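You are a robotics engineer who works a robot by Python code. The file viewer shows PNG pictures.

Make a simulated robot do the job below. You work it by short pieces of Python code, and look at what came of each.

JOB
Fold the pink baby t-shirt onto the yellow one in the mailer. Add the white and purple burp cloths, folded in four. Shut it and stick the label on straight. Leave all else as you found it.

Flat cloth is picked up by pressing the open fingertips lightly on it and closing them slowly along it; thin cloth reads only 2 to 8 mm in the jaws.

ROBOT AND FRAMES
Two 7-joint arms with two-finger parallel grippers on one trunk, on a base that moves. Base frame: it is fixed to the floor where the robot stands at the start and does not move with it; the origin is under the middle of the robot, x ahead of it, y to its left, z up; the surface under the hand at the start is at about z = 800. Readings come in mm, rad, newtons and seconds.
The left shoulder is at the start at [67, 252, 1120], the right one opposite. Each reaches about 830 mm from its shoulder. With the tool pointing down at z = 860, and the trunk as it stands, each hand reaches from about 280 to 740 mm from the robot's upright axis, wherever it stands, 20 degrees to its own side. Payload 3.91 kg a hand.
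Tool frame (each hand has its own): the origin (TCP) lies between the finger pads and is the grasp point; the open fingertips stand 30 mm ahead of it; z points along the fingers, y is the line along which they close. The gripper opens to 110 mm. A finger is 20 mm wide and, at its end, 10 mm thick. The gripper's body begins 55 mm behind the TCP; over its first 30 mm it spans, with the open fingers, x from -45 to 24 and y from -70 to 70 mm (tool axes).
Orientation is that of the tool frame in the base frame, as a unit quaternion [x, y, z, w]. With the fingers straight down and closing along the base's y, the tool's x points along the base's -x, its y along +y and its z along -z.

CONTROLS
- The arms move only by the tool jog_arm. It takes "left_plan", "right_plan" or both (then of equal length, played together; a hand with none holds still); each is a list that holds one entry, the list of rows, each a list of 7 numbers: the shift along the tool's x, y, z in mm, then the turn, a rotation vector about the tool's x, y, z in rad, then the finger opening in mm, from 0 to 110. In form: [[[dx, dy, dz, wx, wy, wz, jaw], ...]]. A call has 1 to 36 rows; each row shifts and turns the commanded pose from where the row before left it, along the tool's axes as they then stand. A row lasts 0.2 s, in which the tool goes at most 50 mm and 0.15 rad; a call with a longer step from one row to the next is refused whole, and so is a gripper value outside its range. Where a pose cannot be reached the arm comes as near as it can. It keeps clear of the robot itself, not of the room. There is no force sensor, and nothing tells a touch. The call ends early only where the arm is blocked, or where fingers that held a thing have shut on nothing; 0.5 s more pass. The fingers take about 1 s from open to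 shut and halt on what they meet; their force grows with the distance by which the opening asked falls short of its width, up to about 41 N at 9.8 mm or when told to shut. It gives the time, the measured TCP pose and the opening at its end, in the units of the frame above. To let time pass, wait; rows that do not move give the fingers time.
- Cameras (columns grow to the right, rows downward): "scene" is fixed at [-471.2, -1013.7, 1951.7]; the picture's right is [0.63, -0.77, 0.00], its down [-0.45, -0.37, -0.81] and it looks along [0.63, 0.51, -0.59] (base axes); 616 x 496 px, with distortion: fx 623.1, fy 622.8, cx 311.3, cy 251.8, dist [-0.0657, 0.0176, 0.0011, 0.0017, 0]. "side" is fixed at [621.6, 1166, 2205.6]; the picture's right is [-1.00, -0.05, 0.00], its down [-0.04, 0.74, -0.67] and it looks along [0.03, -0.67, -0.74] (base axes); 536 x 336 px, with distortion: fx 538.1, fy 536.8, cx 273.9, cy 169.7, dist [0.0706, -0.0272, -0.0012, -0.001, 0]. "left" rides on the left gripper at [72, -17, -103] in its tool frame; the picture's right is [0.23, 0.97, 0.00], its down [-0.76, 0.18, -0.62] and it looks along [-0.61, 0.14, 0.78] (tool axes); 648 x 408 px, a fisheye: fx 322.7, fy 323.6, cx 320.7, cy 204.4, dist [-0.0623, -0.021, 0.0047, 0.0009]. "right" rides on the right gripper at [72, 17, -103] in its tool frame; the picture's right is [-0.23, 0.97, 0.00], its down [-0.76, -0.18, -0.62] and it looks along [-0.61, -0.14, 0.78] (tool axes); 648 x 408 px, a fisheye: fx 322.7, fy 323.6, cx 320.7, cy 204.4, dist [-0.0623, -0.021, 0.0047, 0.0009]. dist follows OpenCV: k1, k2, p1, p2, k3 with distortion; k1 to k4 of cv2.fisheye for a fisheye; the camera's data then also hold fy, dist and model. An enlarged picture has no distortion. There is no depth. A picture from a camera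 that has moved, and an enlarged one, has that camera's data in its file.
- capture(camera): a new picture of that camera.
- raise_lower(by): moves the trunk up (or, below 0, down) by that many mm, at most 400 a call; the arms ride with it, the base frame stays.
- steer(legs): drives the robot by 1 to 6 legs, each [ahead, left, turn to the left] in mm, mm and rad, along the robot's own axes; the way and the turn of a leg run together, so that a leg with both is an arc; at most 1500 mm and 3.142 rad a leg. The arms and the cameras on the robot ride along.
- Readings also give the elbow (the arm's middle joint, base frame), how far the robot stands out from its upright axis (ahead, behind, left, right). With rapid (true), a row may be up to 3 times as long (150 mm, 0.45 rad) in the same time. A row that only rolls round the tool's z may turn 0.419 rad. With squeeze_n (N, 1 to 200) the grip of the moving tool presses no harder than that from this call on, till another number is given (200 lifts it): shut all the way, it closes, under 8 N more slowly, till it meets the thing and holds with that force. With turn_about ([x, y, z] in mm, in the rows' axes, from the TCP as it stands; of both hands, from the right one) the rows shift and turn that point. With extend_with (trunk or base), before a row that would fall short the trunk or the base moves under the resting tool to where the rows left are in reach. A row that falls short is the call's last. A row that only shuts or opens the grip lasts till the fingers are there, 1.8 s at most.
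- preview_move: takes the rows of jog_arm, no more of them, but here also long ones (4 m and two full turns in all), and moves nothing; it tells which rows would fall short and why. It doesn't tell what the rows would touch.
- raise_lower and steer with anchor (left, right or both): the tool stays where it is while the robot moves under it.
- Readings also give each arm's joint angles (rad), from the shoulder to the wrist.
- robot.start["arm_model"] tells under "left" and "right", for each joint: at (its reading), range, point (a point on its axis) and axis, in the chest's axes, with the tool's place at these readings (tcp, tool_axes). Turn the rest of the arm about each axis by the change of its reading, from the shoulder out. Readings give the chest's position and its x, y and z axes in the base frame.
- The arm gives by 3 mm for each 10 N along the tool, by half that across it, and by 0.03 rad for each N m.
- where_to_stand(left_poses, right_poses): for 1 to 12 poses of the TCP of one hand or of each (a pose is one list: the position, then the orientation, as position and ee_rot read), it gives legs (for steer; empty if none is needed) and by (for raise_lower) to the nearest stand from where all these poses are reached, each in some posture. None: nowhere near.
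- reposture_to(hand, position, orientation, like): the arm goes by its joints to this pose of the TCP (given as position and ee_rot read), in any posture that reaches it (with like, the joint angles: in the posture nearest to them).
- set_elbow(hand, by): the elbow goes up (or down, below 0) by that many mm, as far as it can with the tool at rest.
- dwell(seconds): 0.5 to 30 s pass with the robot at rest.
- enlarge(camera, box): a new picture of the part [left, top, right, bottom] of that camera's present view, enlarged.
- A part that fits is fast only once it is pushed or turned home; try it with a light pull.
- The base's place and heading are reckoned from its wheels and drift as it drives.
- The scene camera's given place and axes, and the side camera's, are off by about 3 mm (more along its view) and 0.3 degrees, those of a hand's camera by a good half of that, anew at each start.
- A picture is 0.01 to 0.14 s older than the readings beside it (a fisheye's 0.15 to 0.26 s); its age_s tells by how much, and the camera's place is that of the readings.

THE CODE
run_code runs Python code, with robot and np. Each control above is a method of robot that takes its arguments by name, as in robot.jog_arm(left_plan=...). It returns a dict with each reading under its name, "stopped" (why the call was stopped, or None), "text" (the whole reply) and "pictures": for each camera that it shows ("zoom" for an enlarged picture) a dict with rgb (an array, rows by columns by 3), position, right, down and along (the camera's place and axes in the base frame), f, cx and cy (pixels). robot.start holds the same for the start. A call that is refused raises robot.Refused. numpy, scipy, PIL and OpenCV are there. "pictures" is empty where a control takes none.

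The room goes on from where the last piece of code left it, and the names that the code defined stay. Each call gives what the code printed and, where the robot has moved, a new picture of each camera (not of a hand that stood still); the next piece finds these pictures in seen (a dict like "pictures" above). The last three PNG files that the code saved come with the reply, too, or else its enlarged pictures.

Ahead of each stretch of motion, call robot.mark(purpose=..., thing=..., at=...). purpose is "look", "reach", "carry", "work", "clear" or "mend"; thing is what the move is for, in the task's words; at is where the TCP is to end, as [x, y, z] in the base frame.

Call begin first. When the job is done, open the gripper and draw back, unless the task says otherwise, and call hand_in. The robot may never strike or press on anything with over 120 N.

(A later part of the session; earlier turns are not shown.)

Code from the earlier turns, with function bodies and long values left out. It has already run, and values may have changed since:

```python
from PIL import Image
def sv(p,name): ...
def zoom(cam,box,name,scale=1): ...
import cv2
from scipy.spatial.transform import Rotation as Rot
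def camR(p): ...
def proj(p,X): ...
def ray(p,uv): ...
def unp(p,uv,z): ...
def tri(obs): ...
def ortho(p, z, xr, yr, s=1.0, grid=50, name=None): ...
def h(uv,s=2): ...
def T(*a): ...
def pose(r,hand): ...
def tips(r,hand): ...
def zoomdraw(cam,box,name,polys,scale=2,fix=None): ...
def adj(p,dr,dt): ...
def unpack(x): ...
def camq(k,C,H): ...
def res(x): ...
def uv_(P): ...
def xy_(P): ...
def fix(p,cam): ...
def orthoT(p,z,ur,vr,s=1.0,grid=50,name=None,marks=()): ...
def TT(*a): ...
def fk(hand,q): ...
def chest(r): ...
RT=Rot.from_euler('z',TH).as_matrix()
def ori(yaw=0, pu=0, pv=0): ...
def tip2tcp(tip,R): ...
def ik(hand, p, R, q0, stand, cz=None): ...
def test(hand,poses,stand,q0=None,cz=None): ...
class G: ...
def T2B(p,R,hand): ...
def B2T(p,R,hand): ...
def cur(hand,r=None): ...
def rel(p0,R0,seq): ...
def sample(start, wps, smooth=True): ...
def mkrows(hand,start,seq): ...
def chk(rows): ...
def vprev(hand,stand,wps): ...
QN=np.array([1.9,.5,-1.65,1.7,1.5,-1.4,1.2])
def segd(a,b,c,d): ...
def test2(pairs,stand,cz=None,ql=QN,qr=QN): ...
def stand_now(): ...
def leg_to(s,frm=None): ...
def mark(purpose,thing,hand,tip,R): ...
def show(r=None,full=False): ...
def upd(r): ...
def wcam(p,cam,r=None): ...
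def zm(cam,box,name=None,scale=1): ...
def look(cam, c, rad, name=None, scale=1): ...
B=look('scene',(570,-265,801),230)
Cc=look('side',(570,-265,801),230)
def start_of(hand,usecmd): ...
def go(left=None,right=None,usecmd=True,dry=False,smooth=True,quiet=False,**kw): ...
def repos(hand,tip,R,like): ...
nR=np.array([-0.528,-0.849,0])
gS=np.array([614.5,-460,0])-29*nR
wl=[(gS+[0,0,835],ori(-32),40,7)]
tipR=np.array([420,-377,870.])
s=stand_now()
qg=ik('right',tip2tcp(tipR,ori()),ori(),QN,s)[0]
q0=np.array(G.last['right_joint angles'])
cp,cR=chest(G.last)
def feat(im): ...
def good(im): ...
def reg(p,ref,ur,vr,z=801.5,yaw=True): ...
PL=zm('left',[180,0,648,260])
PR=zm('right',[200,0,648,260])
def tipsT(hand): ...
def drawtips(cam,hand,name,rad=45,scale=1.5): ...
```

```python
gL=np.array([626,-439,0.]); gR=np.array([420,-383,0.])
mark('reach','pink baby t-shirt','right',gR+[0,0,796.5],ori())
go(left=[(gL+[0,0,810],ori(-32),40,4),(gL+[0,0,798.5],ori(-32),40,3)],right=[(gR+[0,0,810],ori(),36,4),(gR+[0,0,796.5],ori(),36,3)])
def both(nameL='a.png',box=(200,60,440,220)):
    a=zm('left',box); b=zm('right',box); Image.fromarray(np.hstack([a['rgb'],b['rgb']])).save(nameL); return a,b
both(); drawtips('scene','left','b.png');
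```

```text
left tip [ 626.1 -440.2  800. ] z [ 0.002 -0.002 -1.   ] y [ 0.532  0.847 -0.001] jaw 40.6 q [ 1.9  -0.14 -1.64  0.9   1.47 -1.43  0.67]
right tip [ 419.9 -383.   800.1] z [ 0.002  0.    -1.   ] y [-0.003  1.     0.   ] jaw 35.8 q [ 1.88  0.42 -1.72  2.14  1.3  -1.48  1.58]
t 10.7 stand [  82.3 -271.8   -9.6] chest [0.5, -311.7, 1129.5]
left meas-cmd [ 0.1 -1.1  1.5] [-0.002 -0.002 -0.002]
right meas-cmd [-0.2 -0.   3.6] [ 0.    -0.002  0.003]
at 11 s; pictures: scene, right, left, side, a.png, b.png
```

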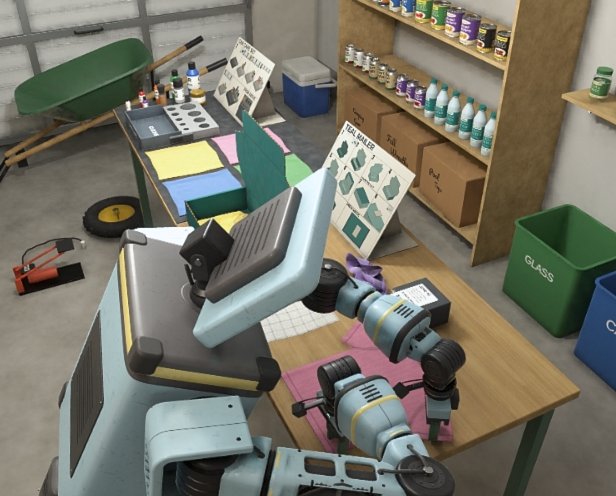

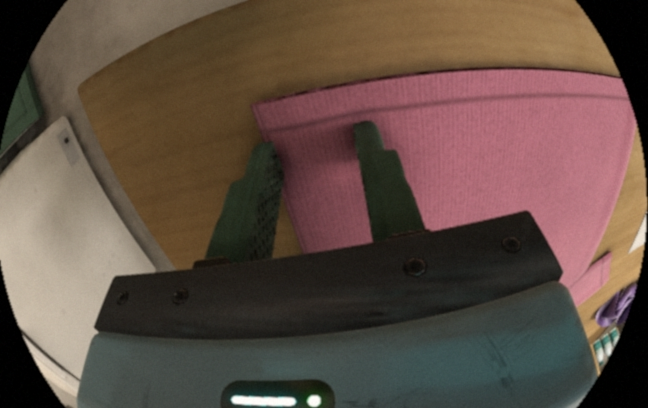

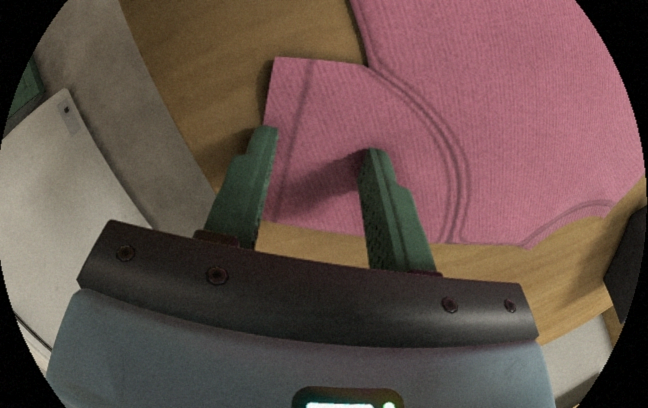

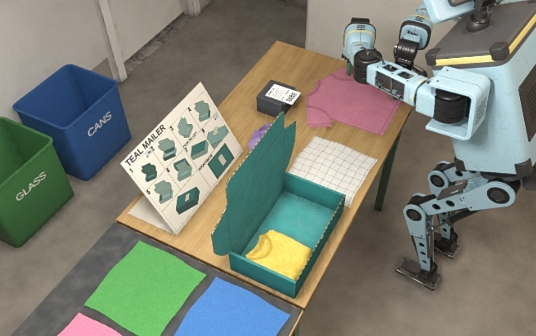

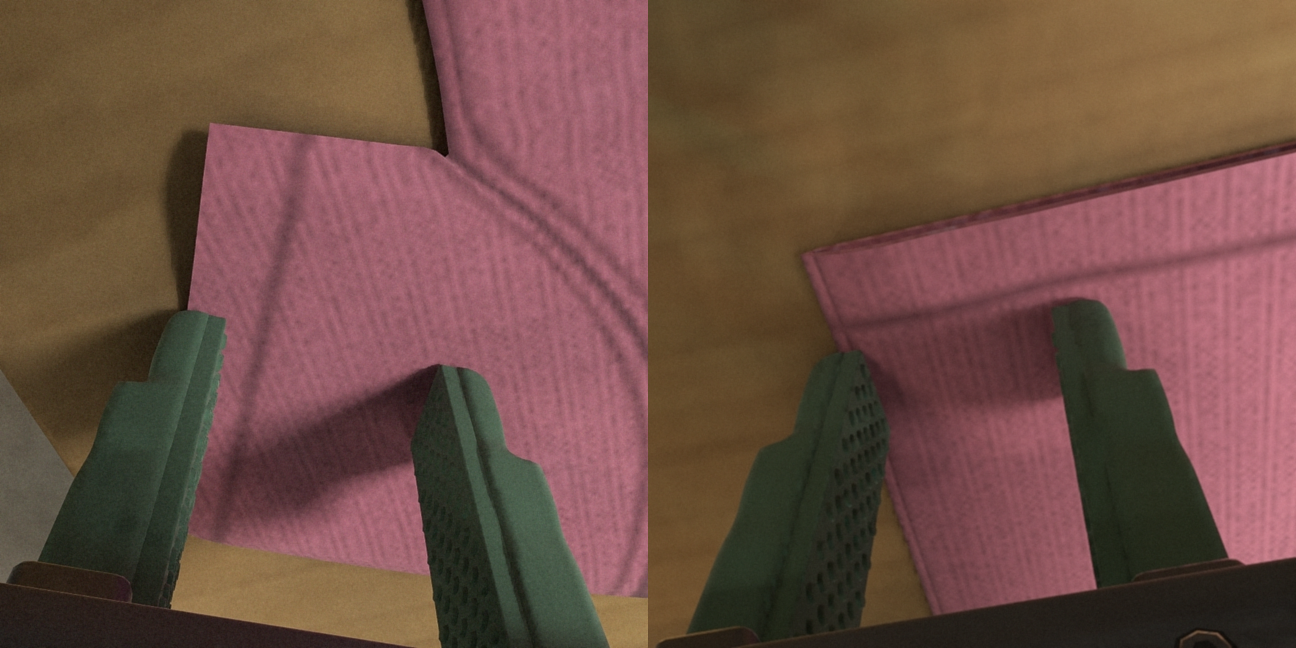

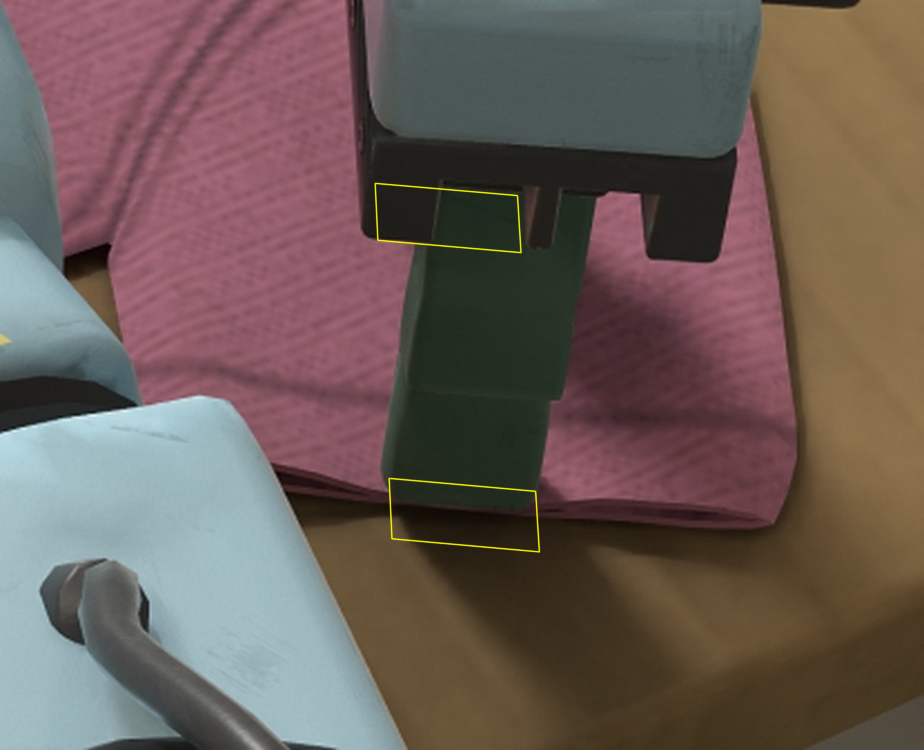

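```python
def pinch_wps(g,R,w0,dirv,k=0.5,steps=None,z1=None):
    # close from w0; tool shifts along dirv by k*(closure)
    steps=steps or list(np.linspace(w0,12,7)[1:])+[6,0,0]
    out=[]
    for j in steps:
        p=np.array(g,float)+np.array(dirv)*k*(w0-max(j,4))
        out.append((p,R,float(j),1))
    return out
mark('reach','pink baby t-shirt','right',gR+[0,16,798],ori())
go(left=pinch_wps(gL+[0,0,798.3],ori(-32),40,-nR),right=pinch_wps(gR+[0,0,798],ori(),36,[0,1,0]))
both(); drawtips('scene','left','b.png');
```

```text
left tip [ 634.8 -425.8  800.4] z [-0.    -0.002 -1.   ] y [ 0.533  0.846 -0.002] jaw 3.6 q [ 1.91 -0.1  -1.66  0.93  1.5  -1.42  0.65]
right tip [ 420.1 -367.6  800.7] z [ 0.008  0.002 -1.   ] y [0.001 1.    0.002] jaw 3.6 q [ 1.87  0.37 -1.72  2.12  1.3  -1.48  1.61]
t 12.5 stand [  82.3 -271.8   -9.6] chest [0.5, -311.9, 1130.0]
left meas-cmd [-0.7 -2.1  2.1] [-0.002  0.    -0.004]
right meas-cmd [-0.2 -0.7  2.7] [ 0.002 -0.008 -0.001]
at 13 s; pictures: scene, right, left, side, a.png, b.png
```

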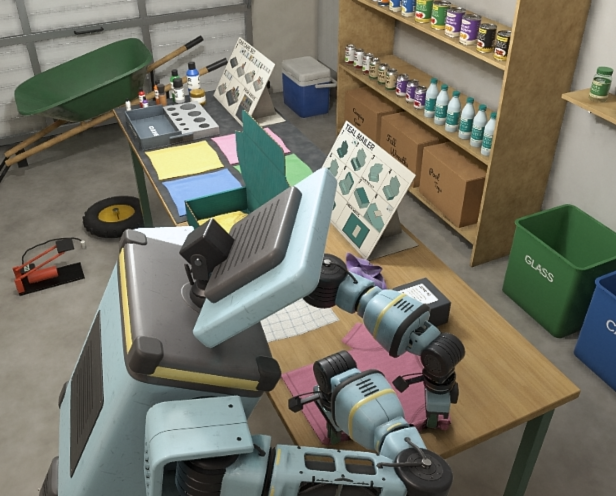

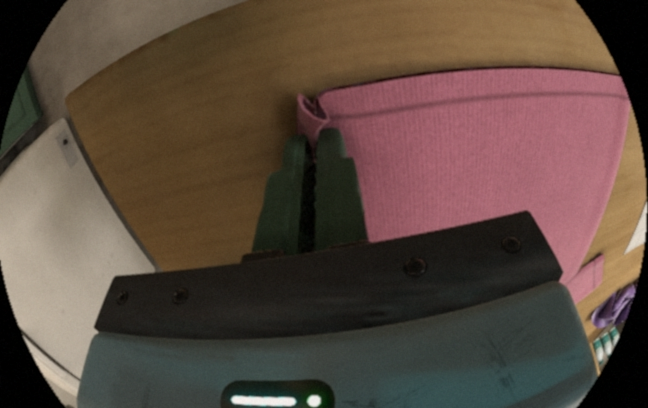

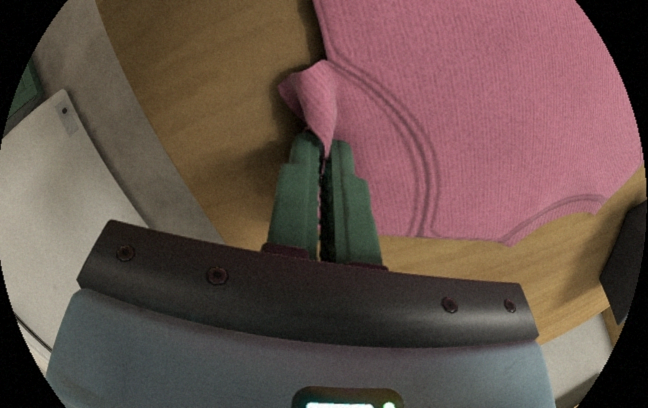

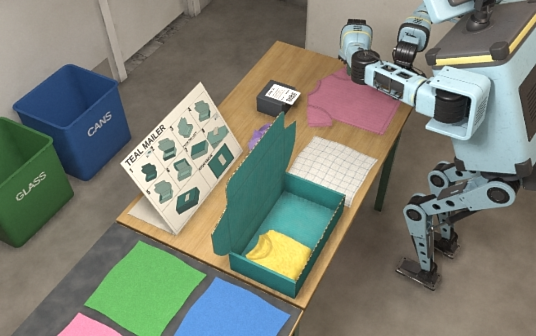

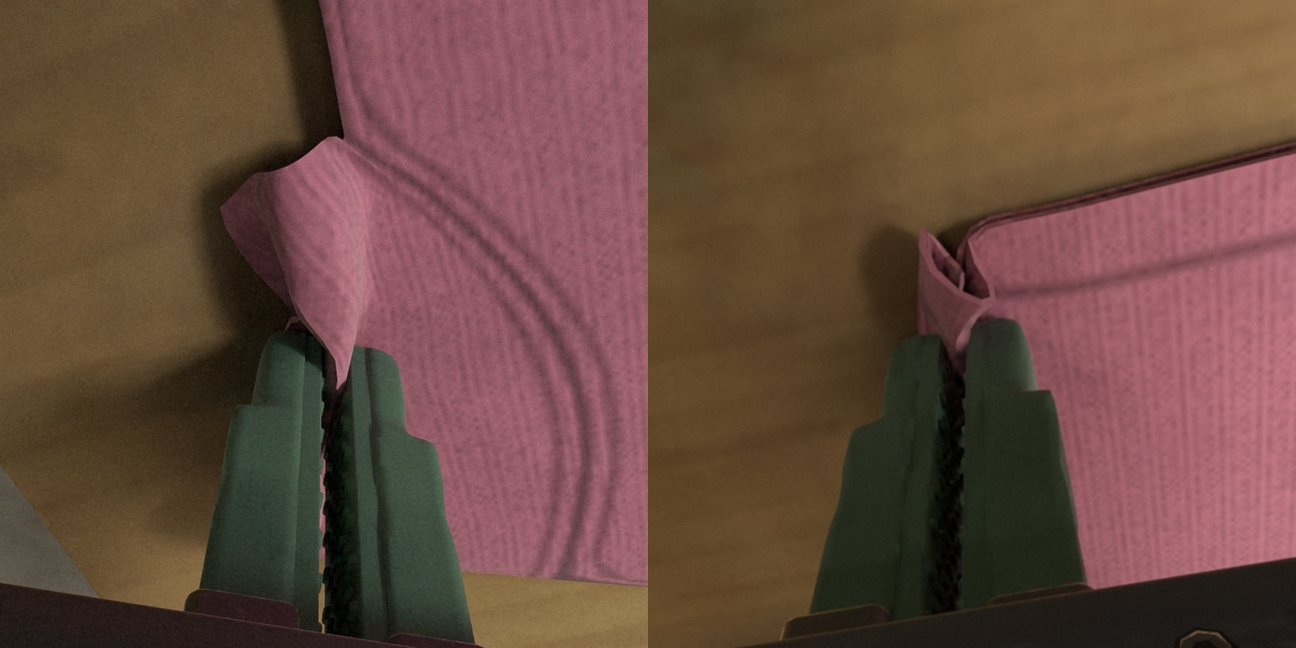

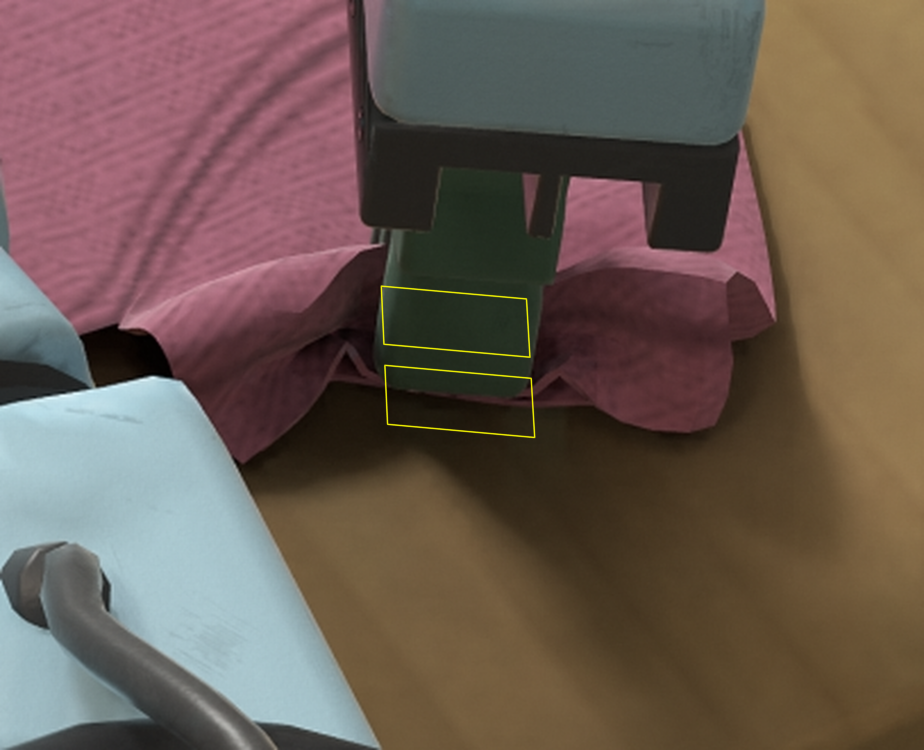

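```python
wl=[((636,-408,838),ori(-22,0,0),0,3),((636,-345,876),ori(0,0,-6),0,4),((636,-284,848),ori(22,0,-16),0,4),((636,-265,813),ori(30,0,-22),0,4)]
wr=[((420,-362,820),ori(0,0,0),0,3),((420,-338,842),ori(0,0,-10),0,4),((420,-318,828),ori(0,0,-22),0,4),((420,-319,811),ori(0,0,-28),0,4)]
r=go(left=wl,right=wr,dry=True)
if 'every row' in r['text']:
    mark('work','pink baby t-shirt','left',wl[-1][0],wl[-1][1])
    go(left=wl,right=wr)
    both(box=(140,20,500,260)); look('scene',(560,-300,805),200,'b.png',1.5); look('side',(560,-300,805),200,'c.png',1.5)
```

```text
left 15 rows, max step (np.float64(21.3), np.float64(0.105))
right 15 rows, max step (np.float64(10.5), np.float64(0.052))
every row is in reach
left tip [ 636.4 -265.9  813.6] z [-0.001 -0.375 -0.927] y [-0.502  0.802 -0.323] jaw 3.6 q [ 1.81  0.63 -1.52  1.65  1.52 -1.13  1.67]
right tip [ 420.  -319.3  811.7] z [-0.002 -0.466 -0.885] y [-0.001  0.885 -0.466] jaw 3.4 q [ 2.06 -0.15 -1.91  1.75  1.58 -1.72  1.73]
t 16.0 stand [  82.3 -271.8   -9.6] chest [1.0, -312.1, 1129.5]
left meas-cmd [ 0.4 -0.9  0.6] [-0.     0.002  0.002]
right meas-cmd [ 0.1 -0.4  0.7] [ 0.004  0.002 -0.   ]
at 19 s; pictures: scene, right, left, side, a.png, b.png, c.png
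```

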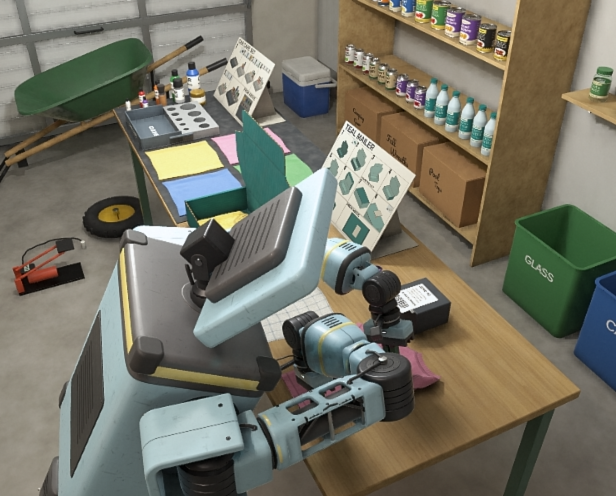

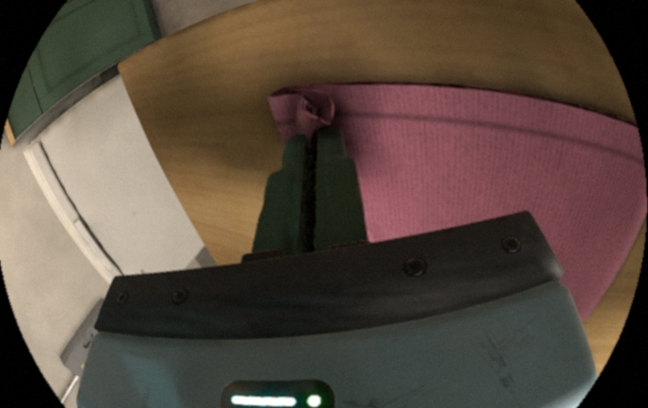

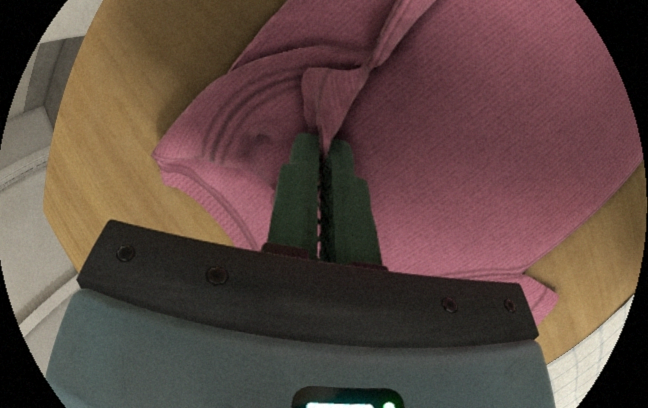

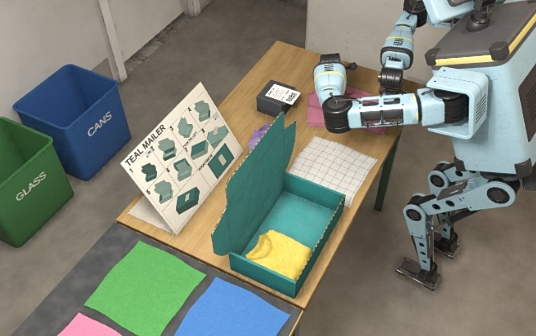

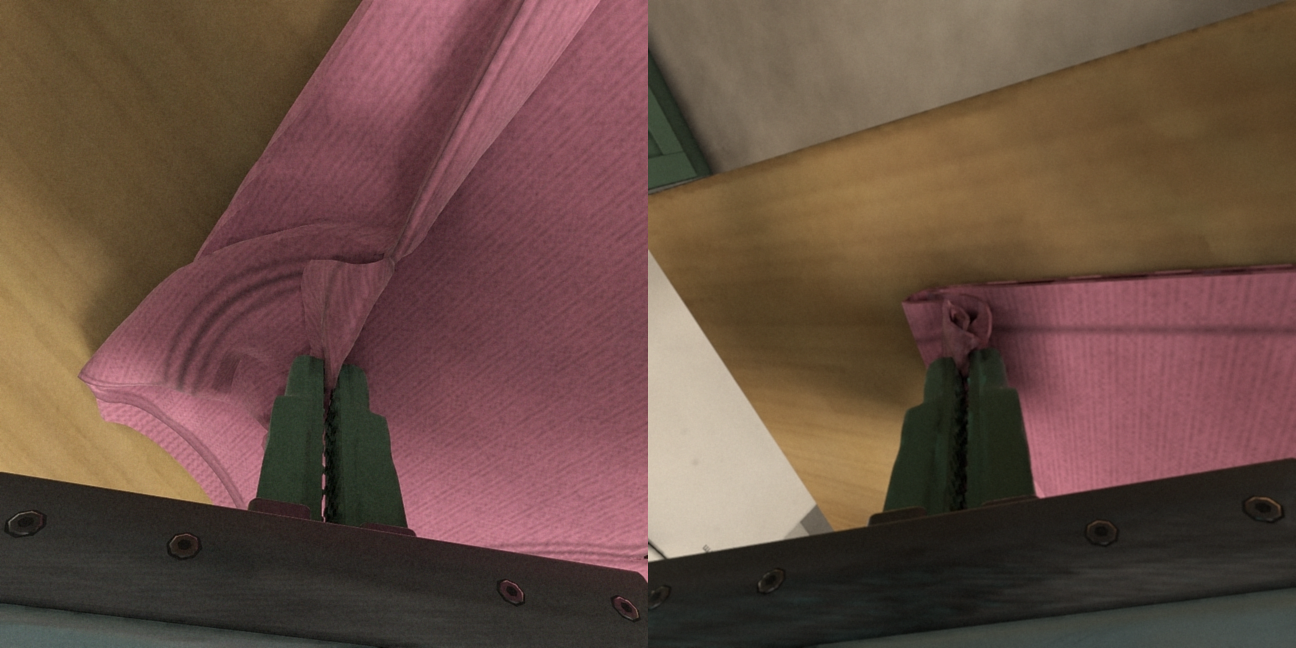

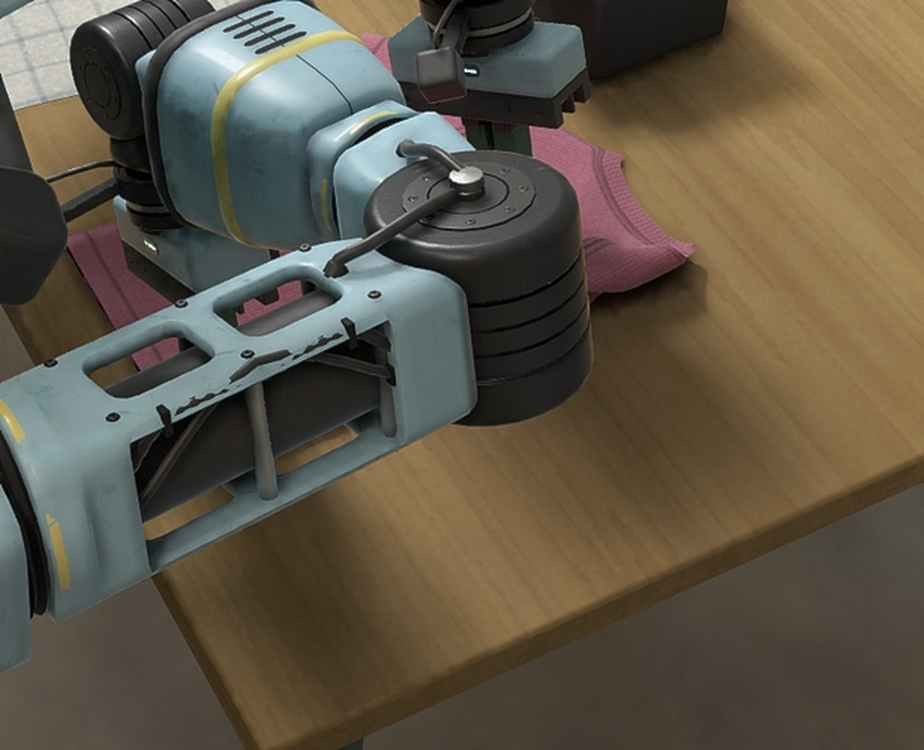

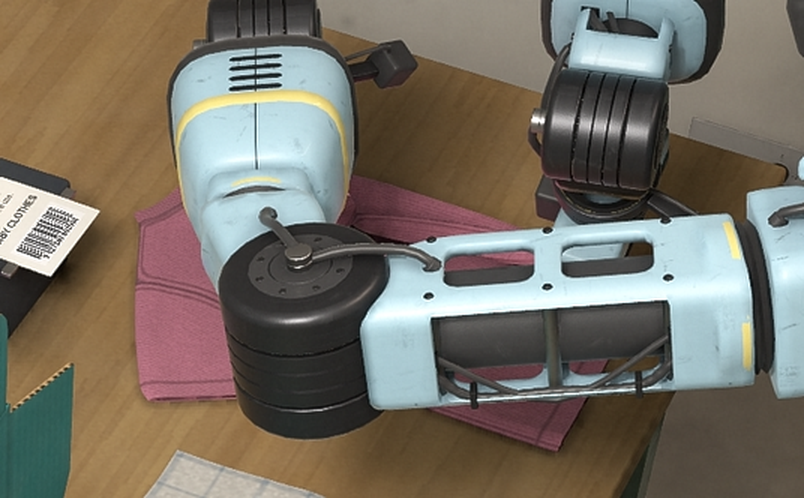

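```python
Image.fromarray(orthoT(zm('left',[60,0,648,300]),805,(400,780),(-420,-20),2,20)).save('c.png')
nL=np.array([-0.528,0.849,0])
wl=[((636,-259,814),ori(25,0,-12),18,2),((636,-232,813),ori(20,0,0),36,3),((635,-200,822),ori(20),40,2),((630,-150,870),ori(26),40,3)]
wr=[((420,-313,813),ori(0,0,-15),18,2),((420,-286,811),ori(0,0,0),36,3),((420,-258,818),ori(),36,2),((420,-205,865),ori(),36,3)]
mark('clear','pink baby t-shirt','left',wl[-1][0],wl[-1][1])
go(left=wl,right=wr)
PL=zm('left',[60,0,520,300]); PR=zm('right',[60,0,520,300])
Image.fromarray(np.hstack([orthoT(p,804,(340,780),(-420,-20),2,20) for p in(PL,PR)])).save('a.png')
look('scene',(560,-300,805),200,'b.png',1.5);
```

```text
left tip [ 629.8 -150.9  871. ] z [ 0.004  0.002 -1.   ] y [-0.435  0.9   -0.   ] jaw 39.6 q [ 2.02  0.75 -1.6   1.77  1.52 -1.52  1.64]
right tip [ 419.7 -205.   864.7] z [-0.002 -0.    -1.   ] y [ 0.001  1.    -0.   ] jaw 36.5 q [ 2.04 -0.14 -1.66  1.77  1.53 -1.49  1.74]
t 24.1 stand [  82.2 -271.7   -9.6] chest [1.0, -311.8, 1129.7]
left meas-cmd [-0.3 -1.   1. ] [ 0.002 -0.004 -0.003]
right meas-cmd [-0.3  0.  -0.3] [-0.     0.002 -0.001]
at 24 s; pictures: scene, right, left, side, c.png, a.png, b.png
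```

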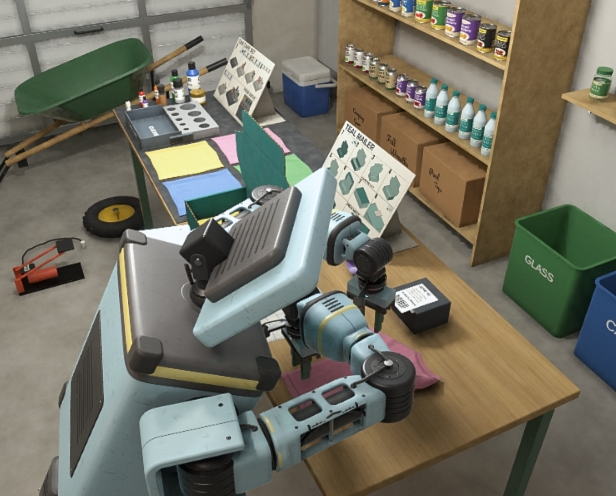

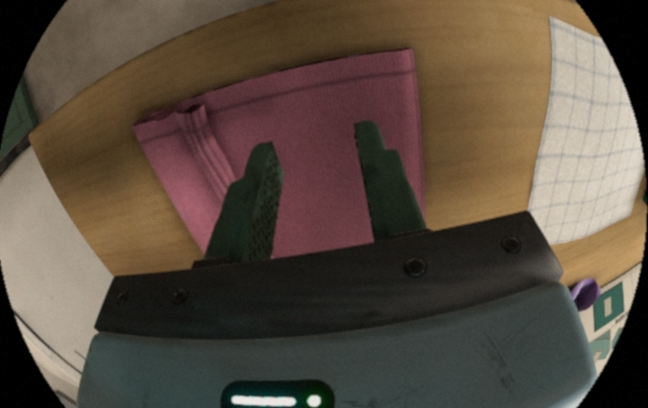

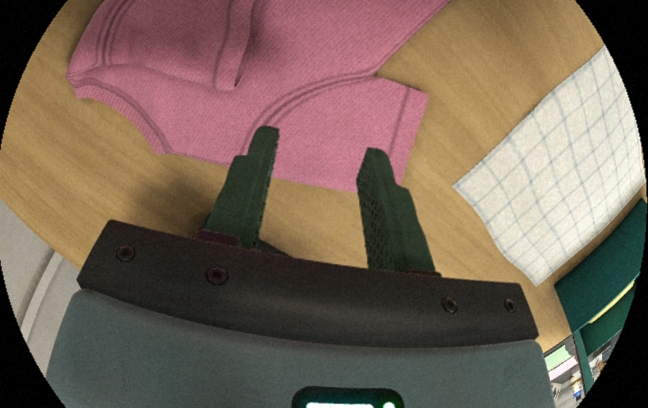

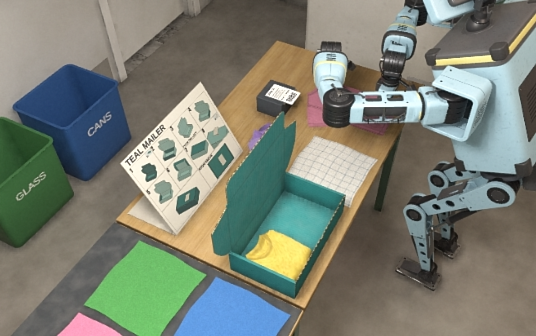

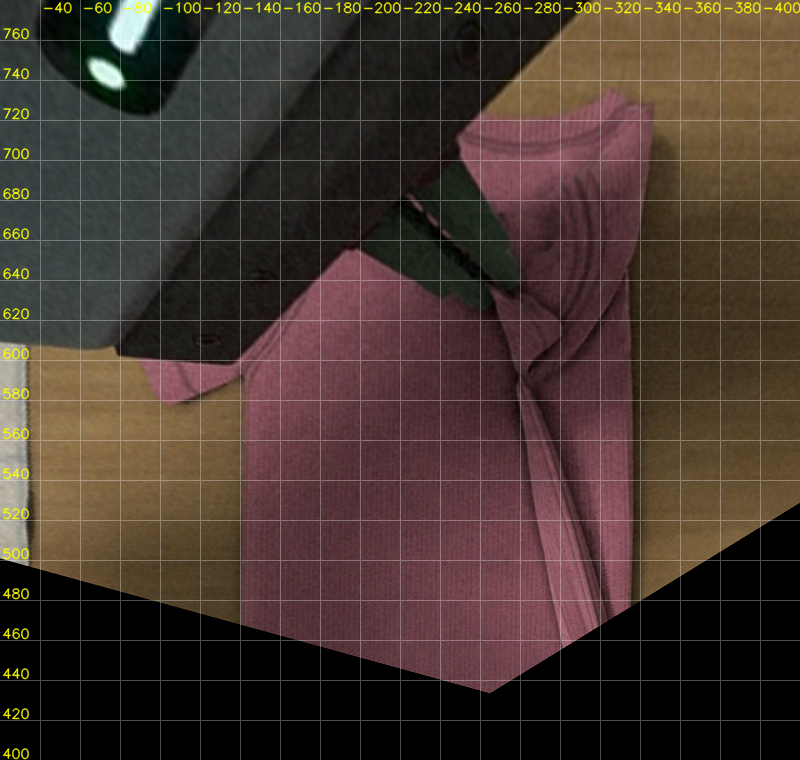

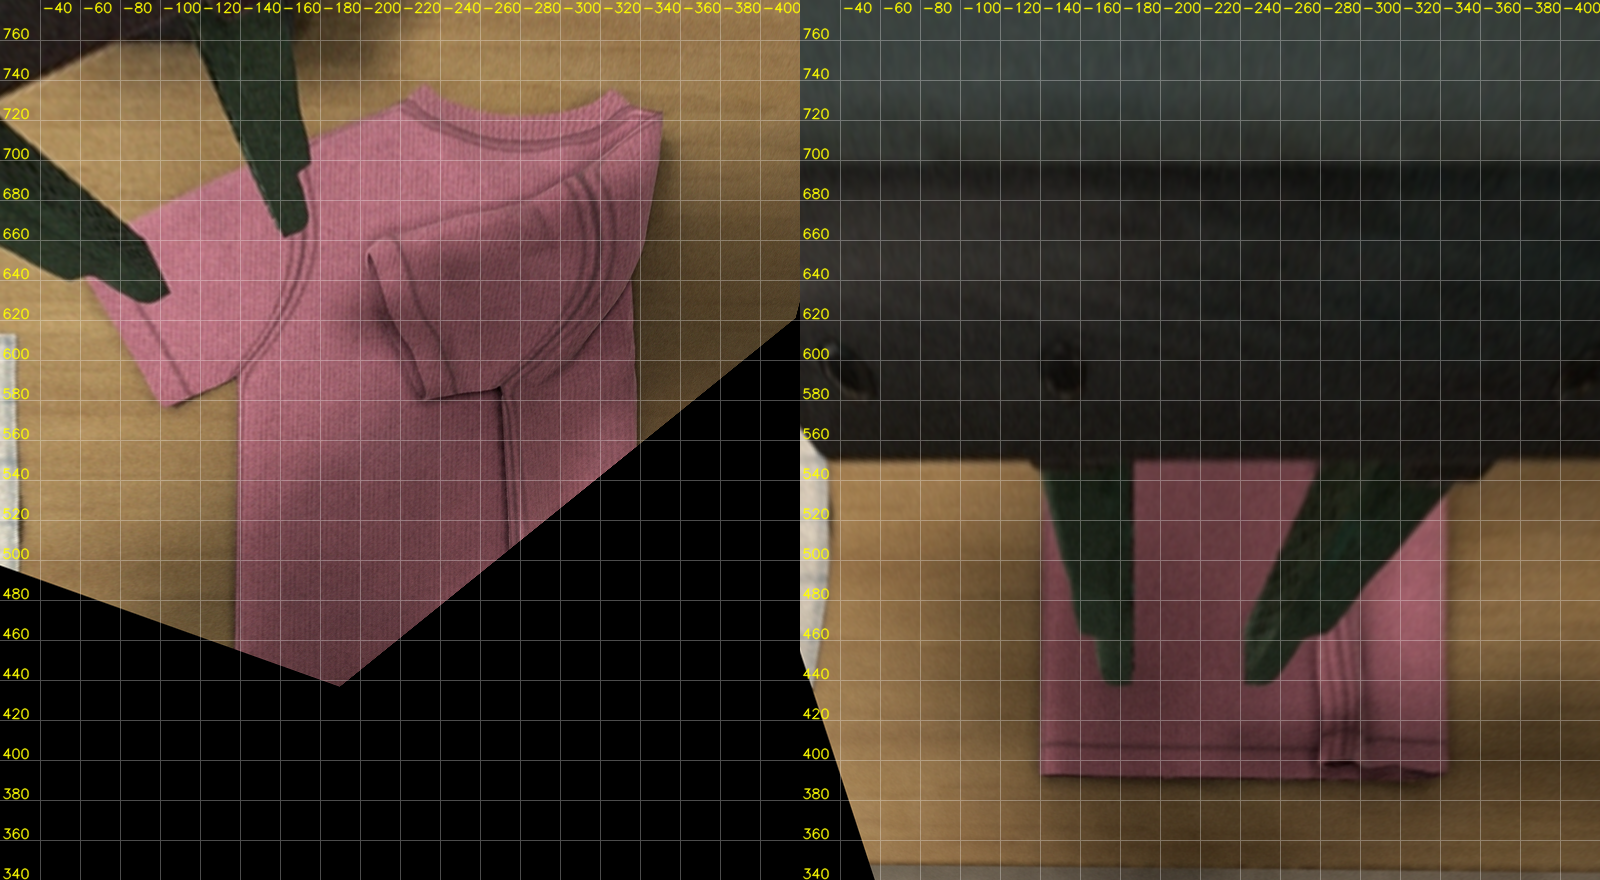

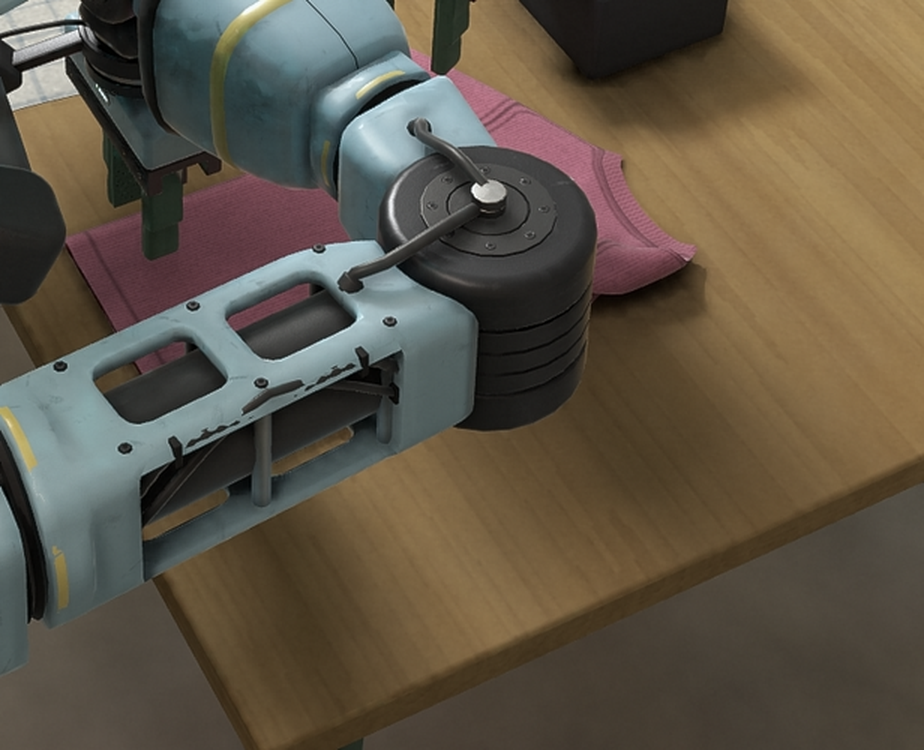

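```python
gL=np.array([627,-102,0.]); gR=np.array([422,-161.5,0.])
mark('reach','pink baby t-shirt','left',gL+[0,0,798.5],ori(31))
go(left=[(gL+[0,-2,822],ori(31),38,4),(gL+[0,0,798.5],ori(31),38,4)],right=[(gR+[0,-2,822],ori(),32,4),(gR+[0,0,798.3],ori(),32,4)])
both();
```

```text
left tip [ 627.3 -103.1  800.1] z [ 0.003  0.006 -1.   ] y [-0.516  0.856  0.004] jaw 37.4 q [ 1.91  0.85 -1.66  1.78  1.42 -1.39  1.66]
right tip [ 422.  -161.6  800.5] z [ 0.002  0.    -1.   ] y [0.001 1.    0.   ] jaw 31.4 q [ 1.94 -0.28 -1.77  1.57  1.45 -1.4   1.7 ]
t 26.3 stand [  82.3 -271.8   -9.6] chest [0.7, -312.0, 1129.3]
left meas-cmd [ 0.2 -1.3  1.6] [ 0.006 -0.003  0.001]
right meas-cmd [-0.1 -0.1  2.2] [ 0.    -0.002 -0.001]
at 26 s; pictures: scene, right, left, side, a.png
```

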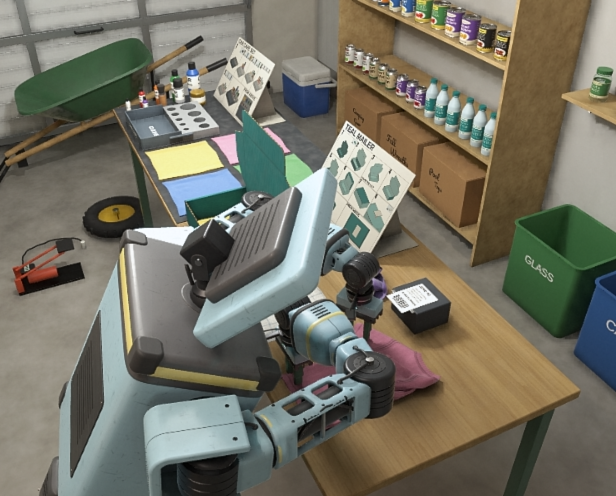

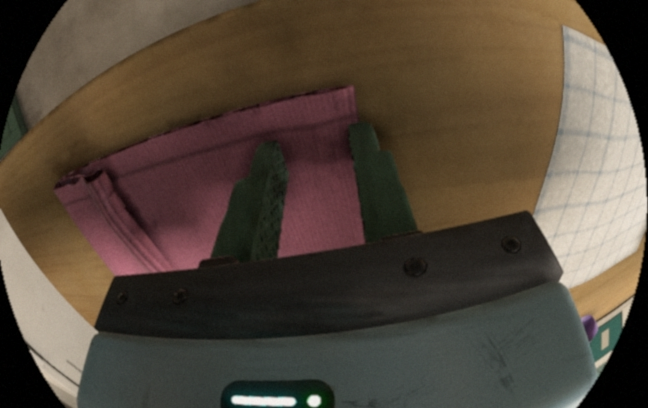

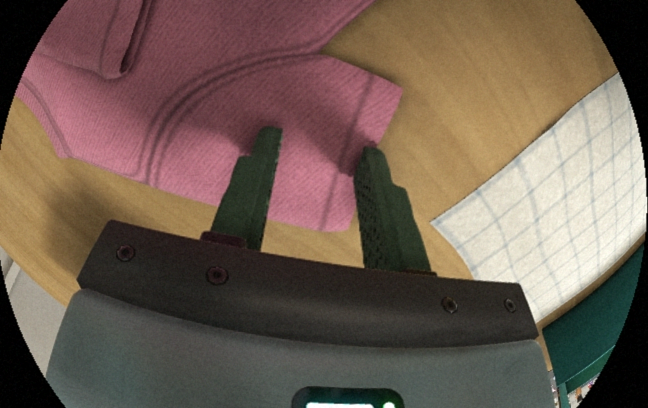

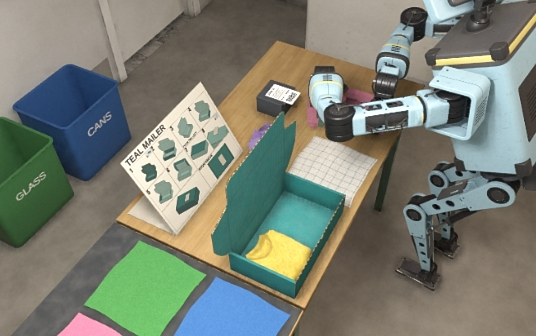

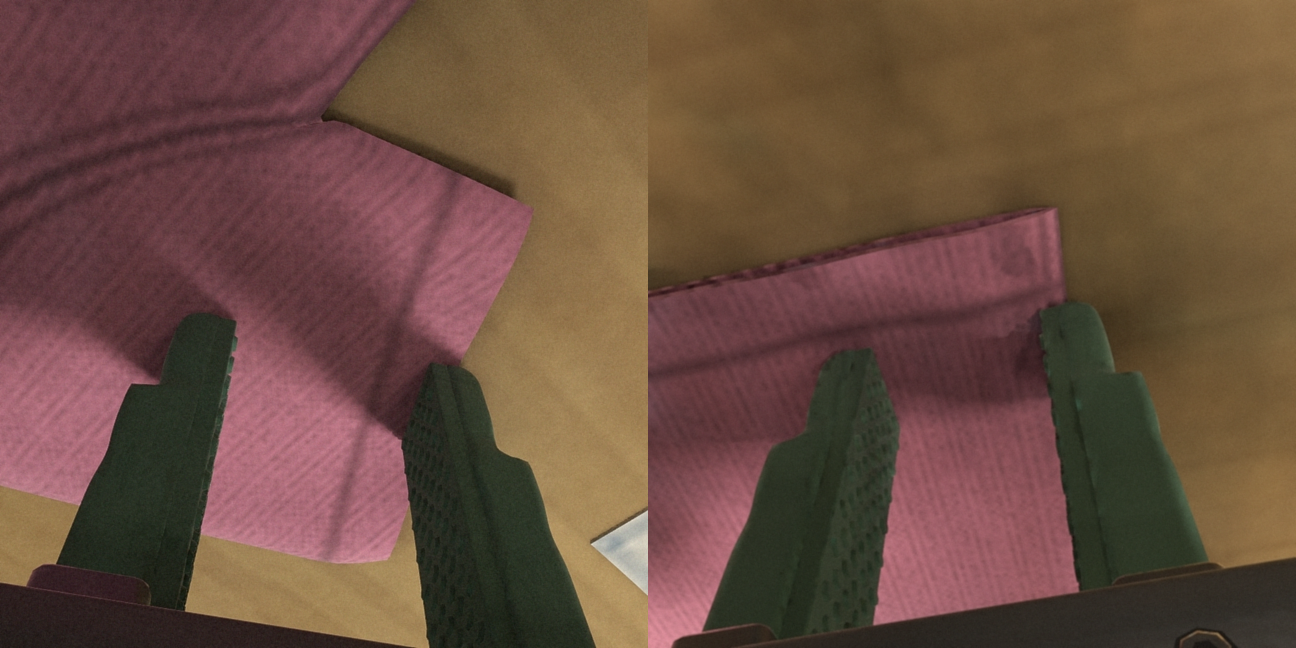

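```python
nL=np.array([-0.516,0.856,0])
mark('reach','pink baby t-shirt','left',gL-17*nL+[0,0,798.5],ori(31))
r=go(left=pinch_wps(gL+[0,0,798.5],ori(31),38,-nL),right=pinch_wps(gR+[0,0,798.3],ori(),32,[0,-1,0]))
both('c.png')
wl=[((637,-134,838),ori(22,0,0),0,3),((638,-198,878),ori(0,0,6),0,4),((638,-258,854),ori(-22,0,14),0,4),((638,-277,821),ori(-30,0,20),0,4)]
wr=[((422,-181,820),ori(0,0,0),0,3),((422,-205,842),ori(0,0,10),0,4),((422,-225,828),ori(0,0,20),0,4),((422,-224,811),ori(0,0,25),0,4)]
if min(r['left_grip_width'],r['right_grip_width'])>2.5 and 'every row' in go(left=wl,right=wr,dry=True)['text']:
    mark('work','pink baby t-shirt','left',wl[-1][0],wl[-1][1])
    go(left=wl,right=wr)
    both(box=(140,20,500,260)); look('side',(560,-270,805),200,'b.png',1.5)
```

```text
left tip [ 635.4 -117.9  800.4] z [-0.002  0.004 -1.   ] y [-0.516  0.856  0.004] jaw 3.4 q [ 1.91  0.8  -1.66  1.72  1.43 -1.4   1.66]
right tip [ 421.6 -175.4  800.7] z [ 0.002  0.002 -1.   ] y [-0.001  1.     0.002] jaw 3.4 q [ 1.94 -0.23 -1.77  1.63  1.44 -1.4   1.71]
t 28.3 stand [  82.3 -271.8   -9.6] chest [0.8, -311.7, 1129.3]
left meas-cmd [-0.3 -1.4  1.9] [0.004 0.002 0.001]
right meas-cmd [-0.5  0.   2.4] [ 0.002 -0.002  0.001]
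left 15 rows, max step (np.float64(21.7), np.float64(0.102))
right 15 rows, max step (np.float64(10.4), np.float64(0.044))
every row is in reach
left tip [ 638.5 -277.9  821.6] z [ 0.004  0.341 -0.94 ] y [0.495 0.816 0.298] jaw 3.4 q [ 2.01  0.14 -1.78  1.25  1.48 -1.68  0.77]
right tip [ 421.9 -225.2  811.3] z [ 0.002  0.423 -0.906] y [-0.003  0.906  0.423] jaw 3.4 q [ 1.83  0.22 -1.7   2.01  1.25 -1.07  1.66]
t 31.9 stand [  82.3 -271.8   -9.6] chest [1.1, -312.4, 1128.7]
left meas-cmd [ 0.4 -0.8  0.6] [-0.001 -0.006  0.003]
right meas-cmd [-0.2 -1.2  0.3] [ 0.    -0.003  0.002]
at 32 s; pictures: scene, right, left, side, c.png, a.png, b.png
```

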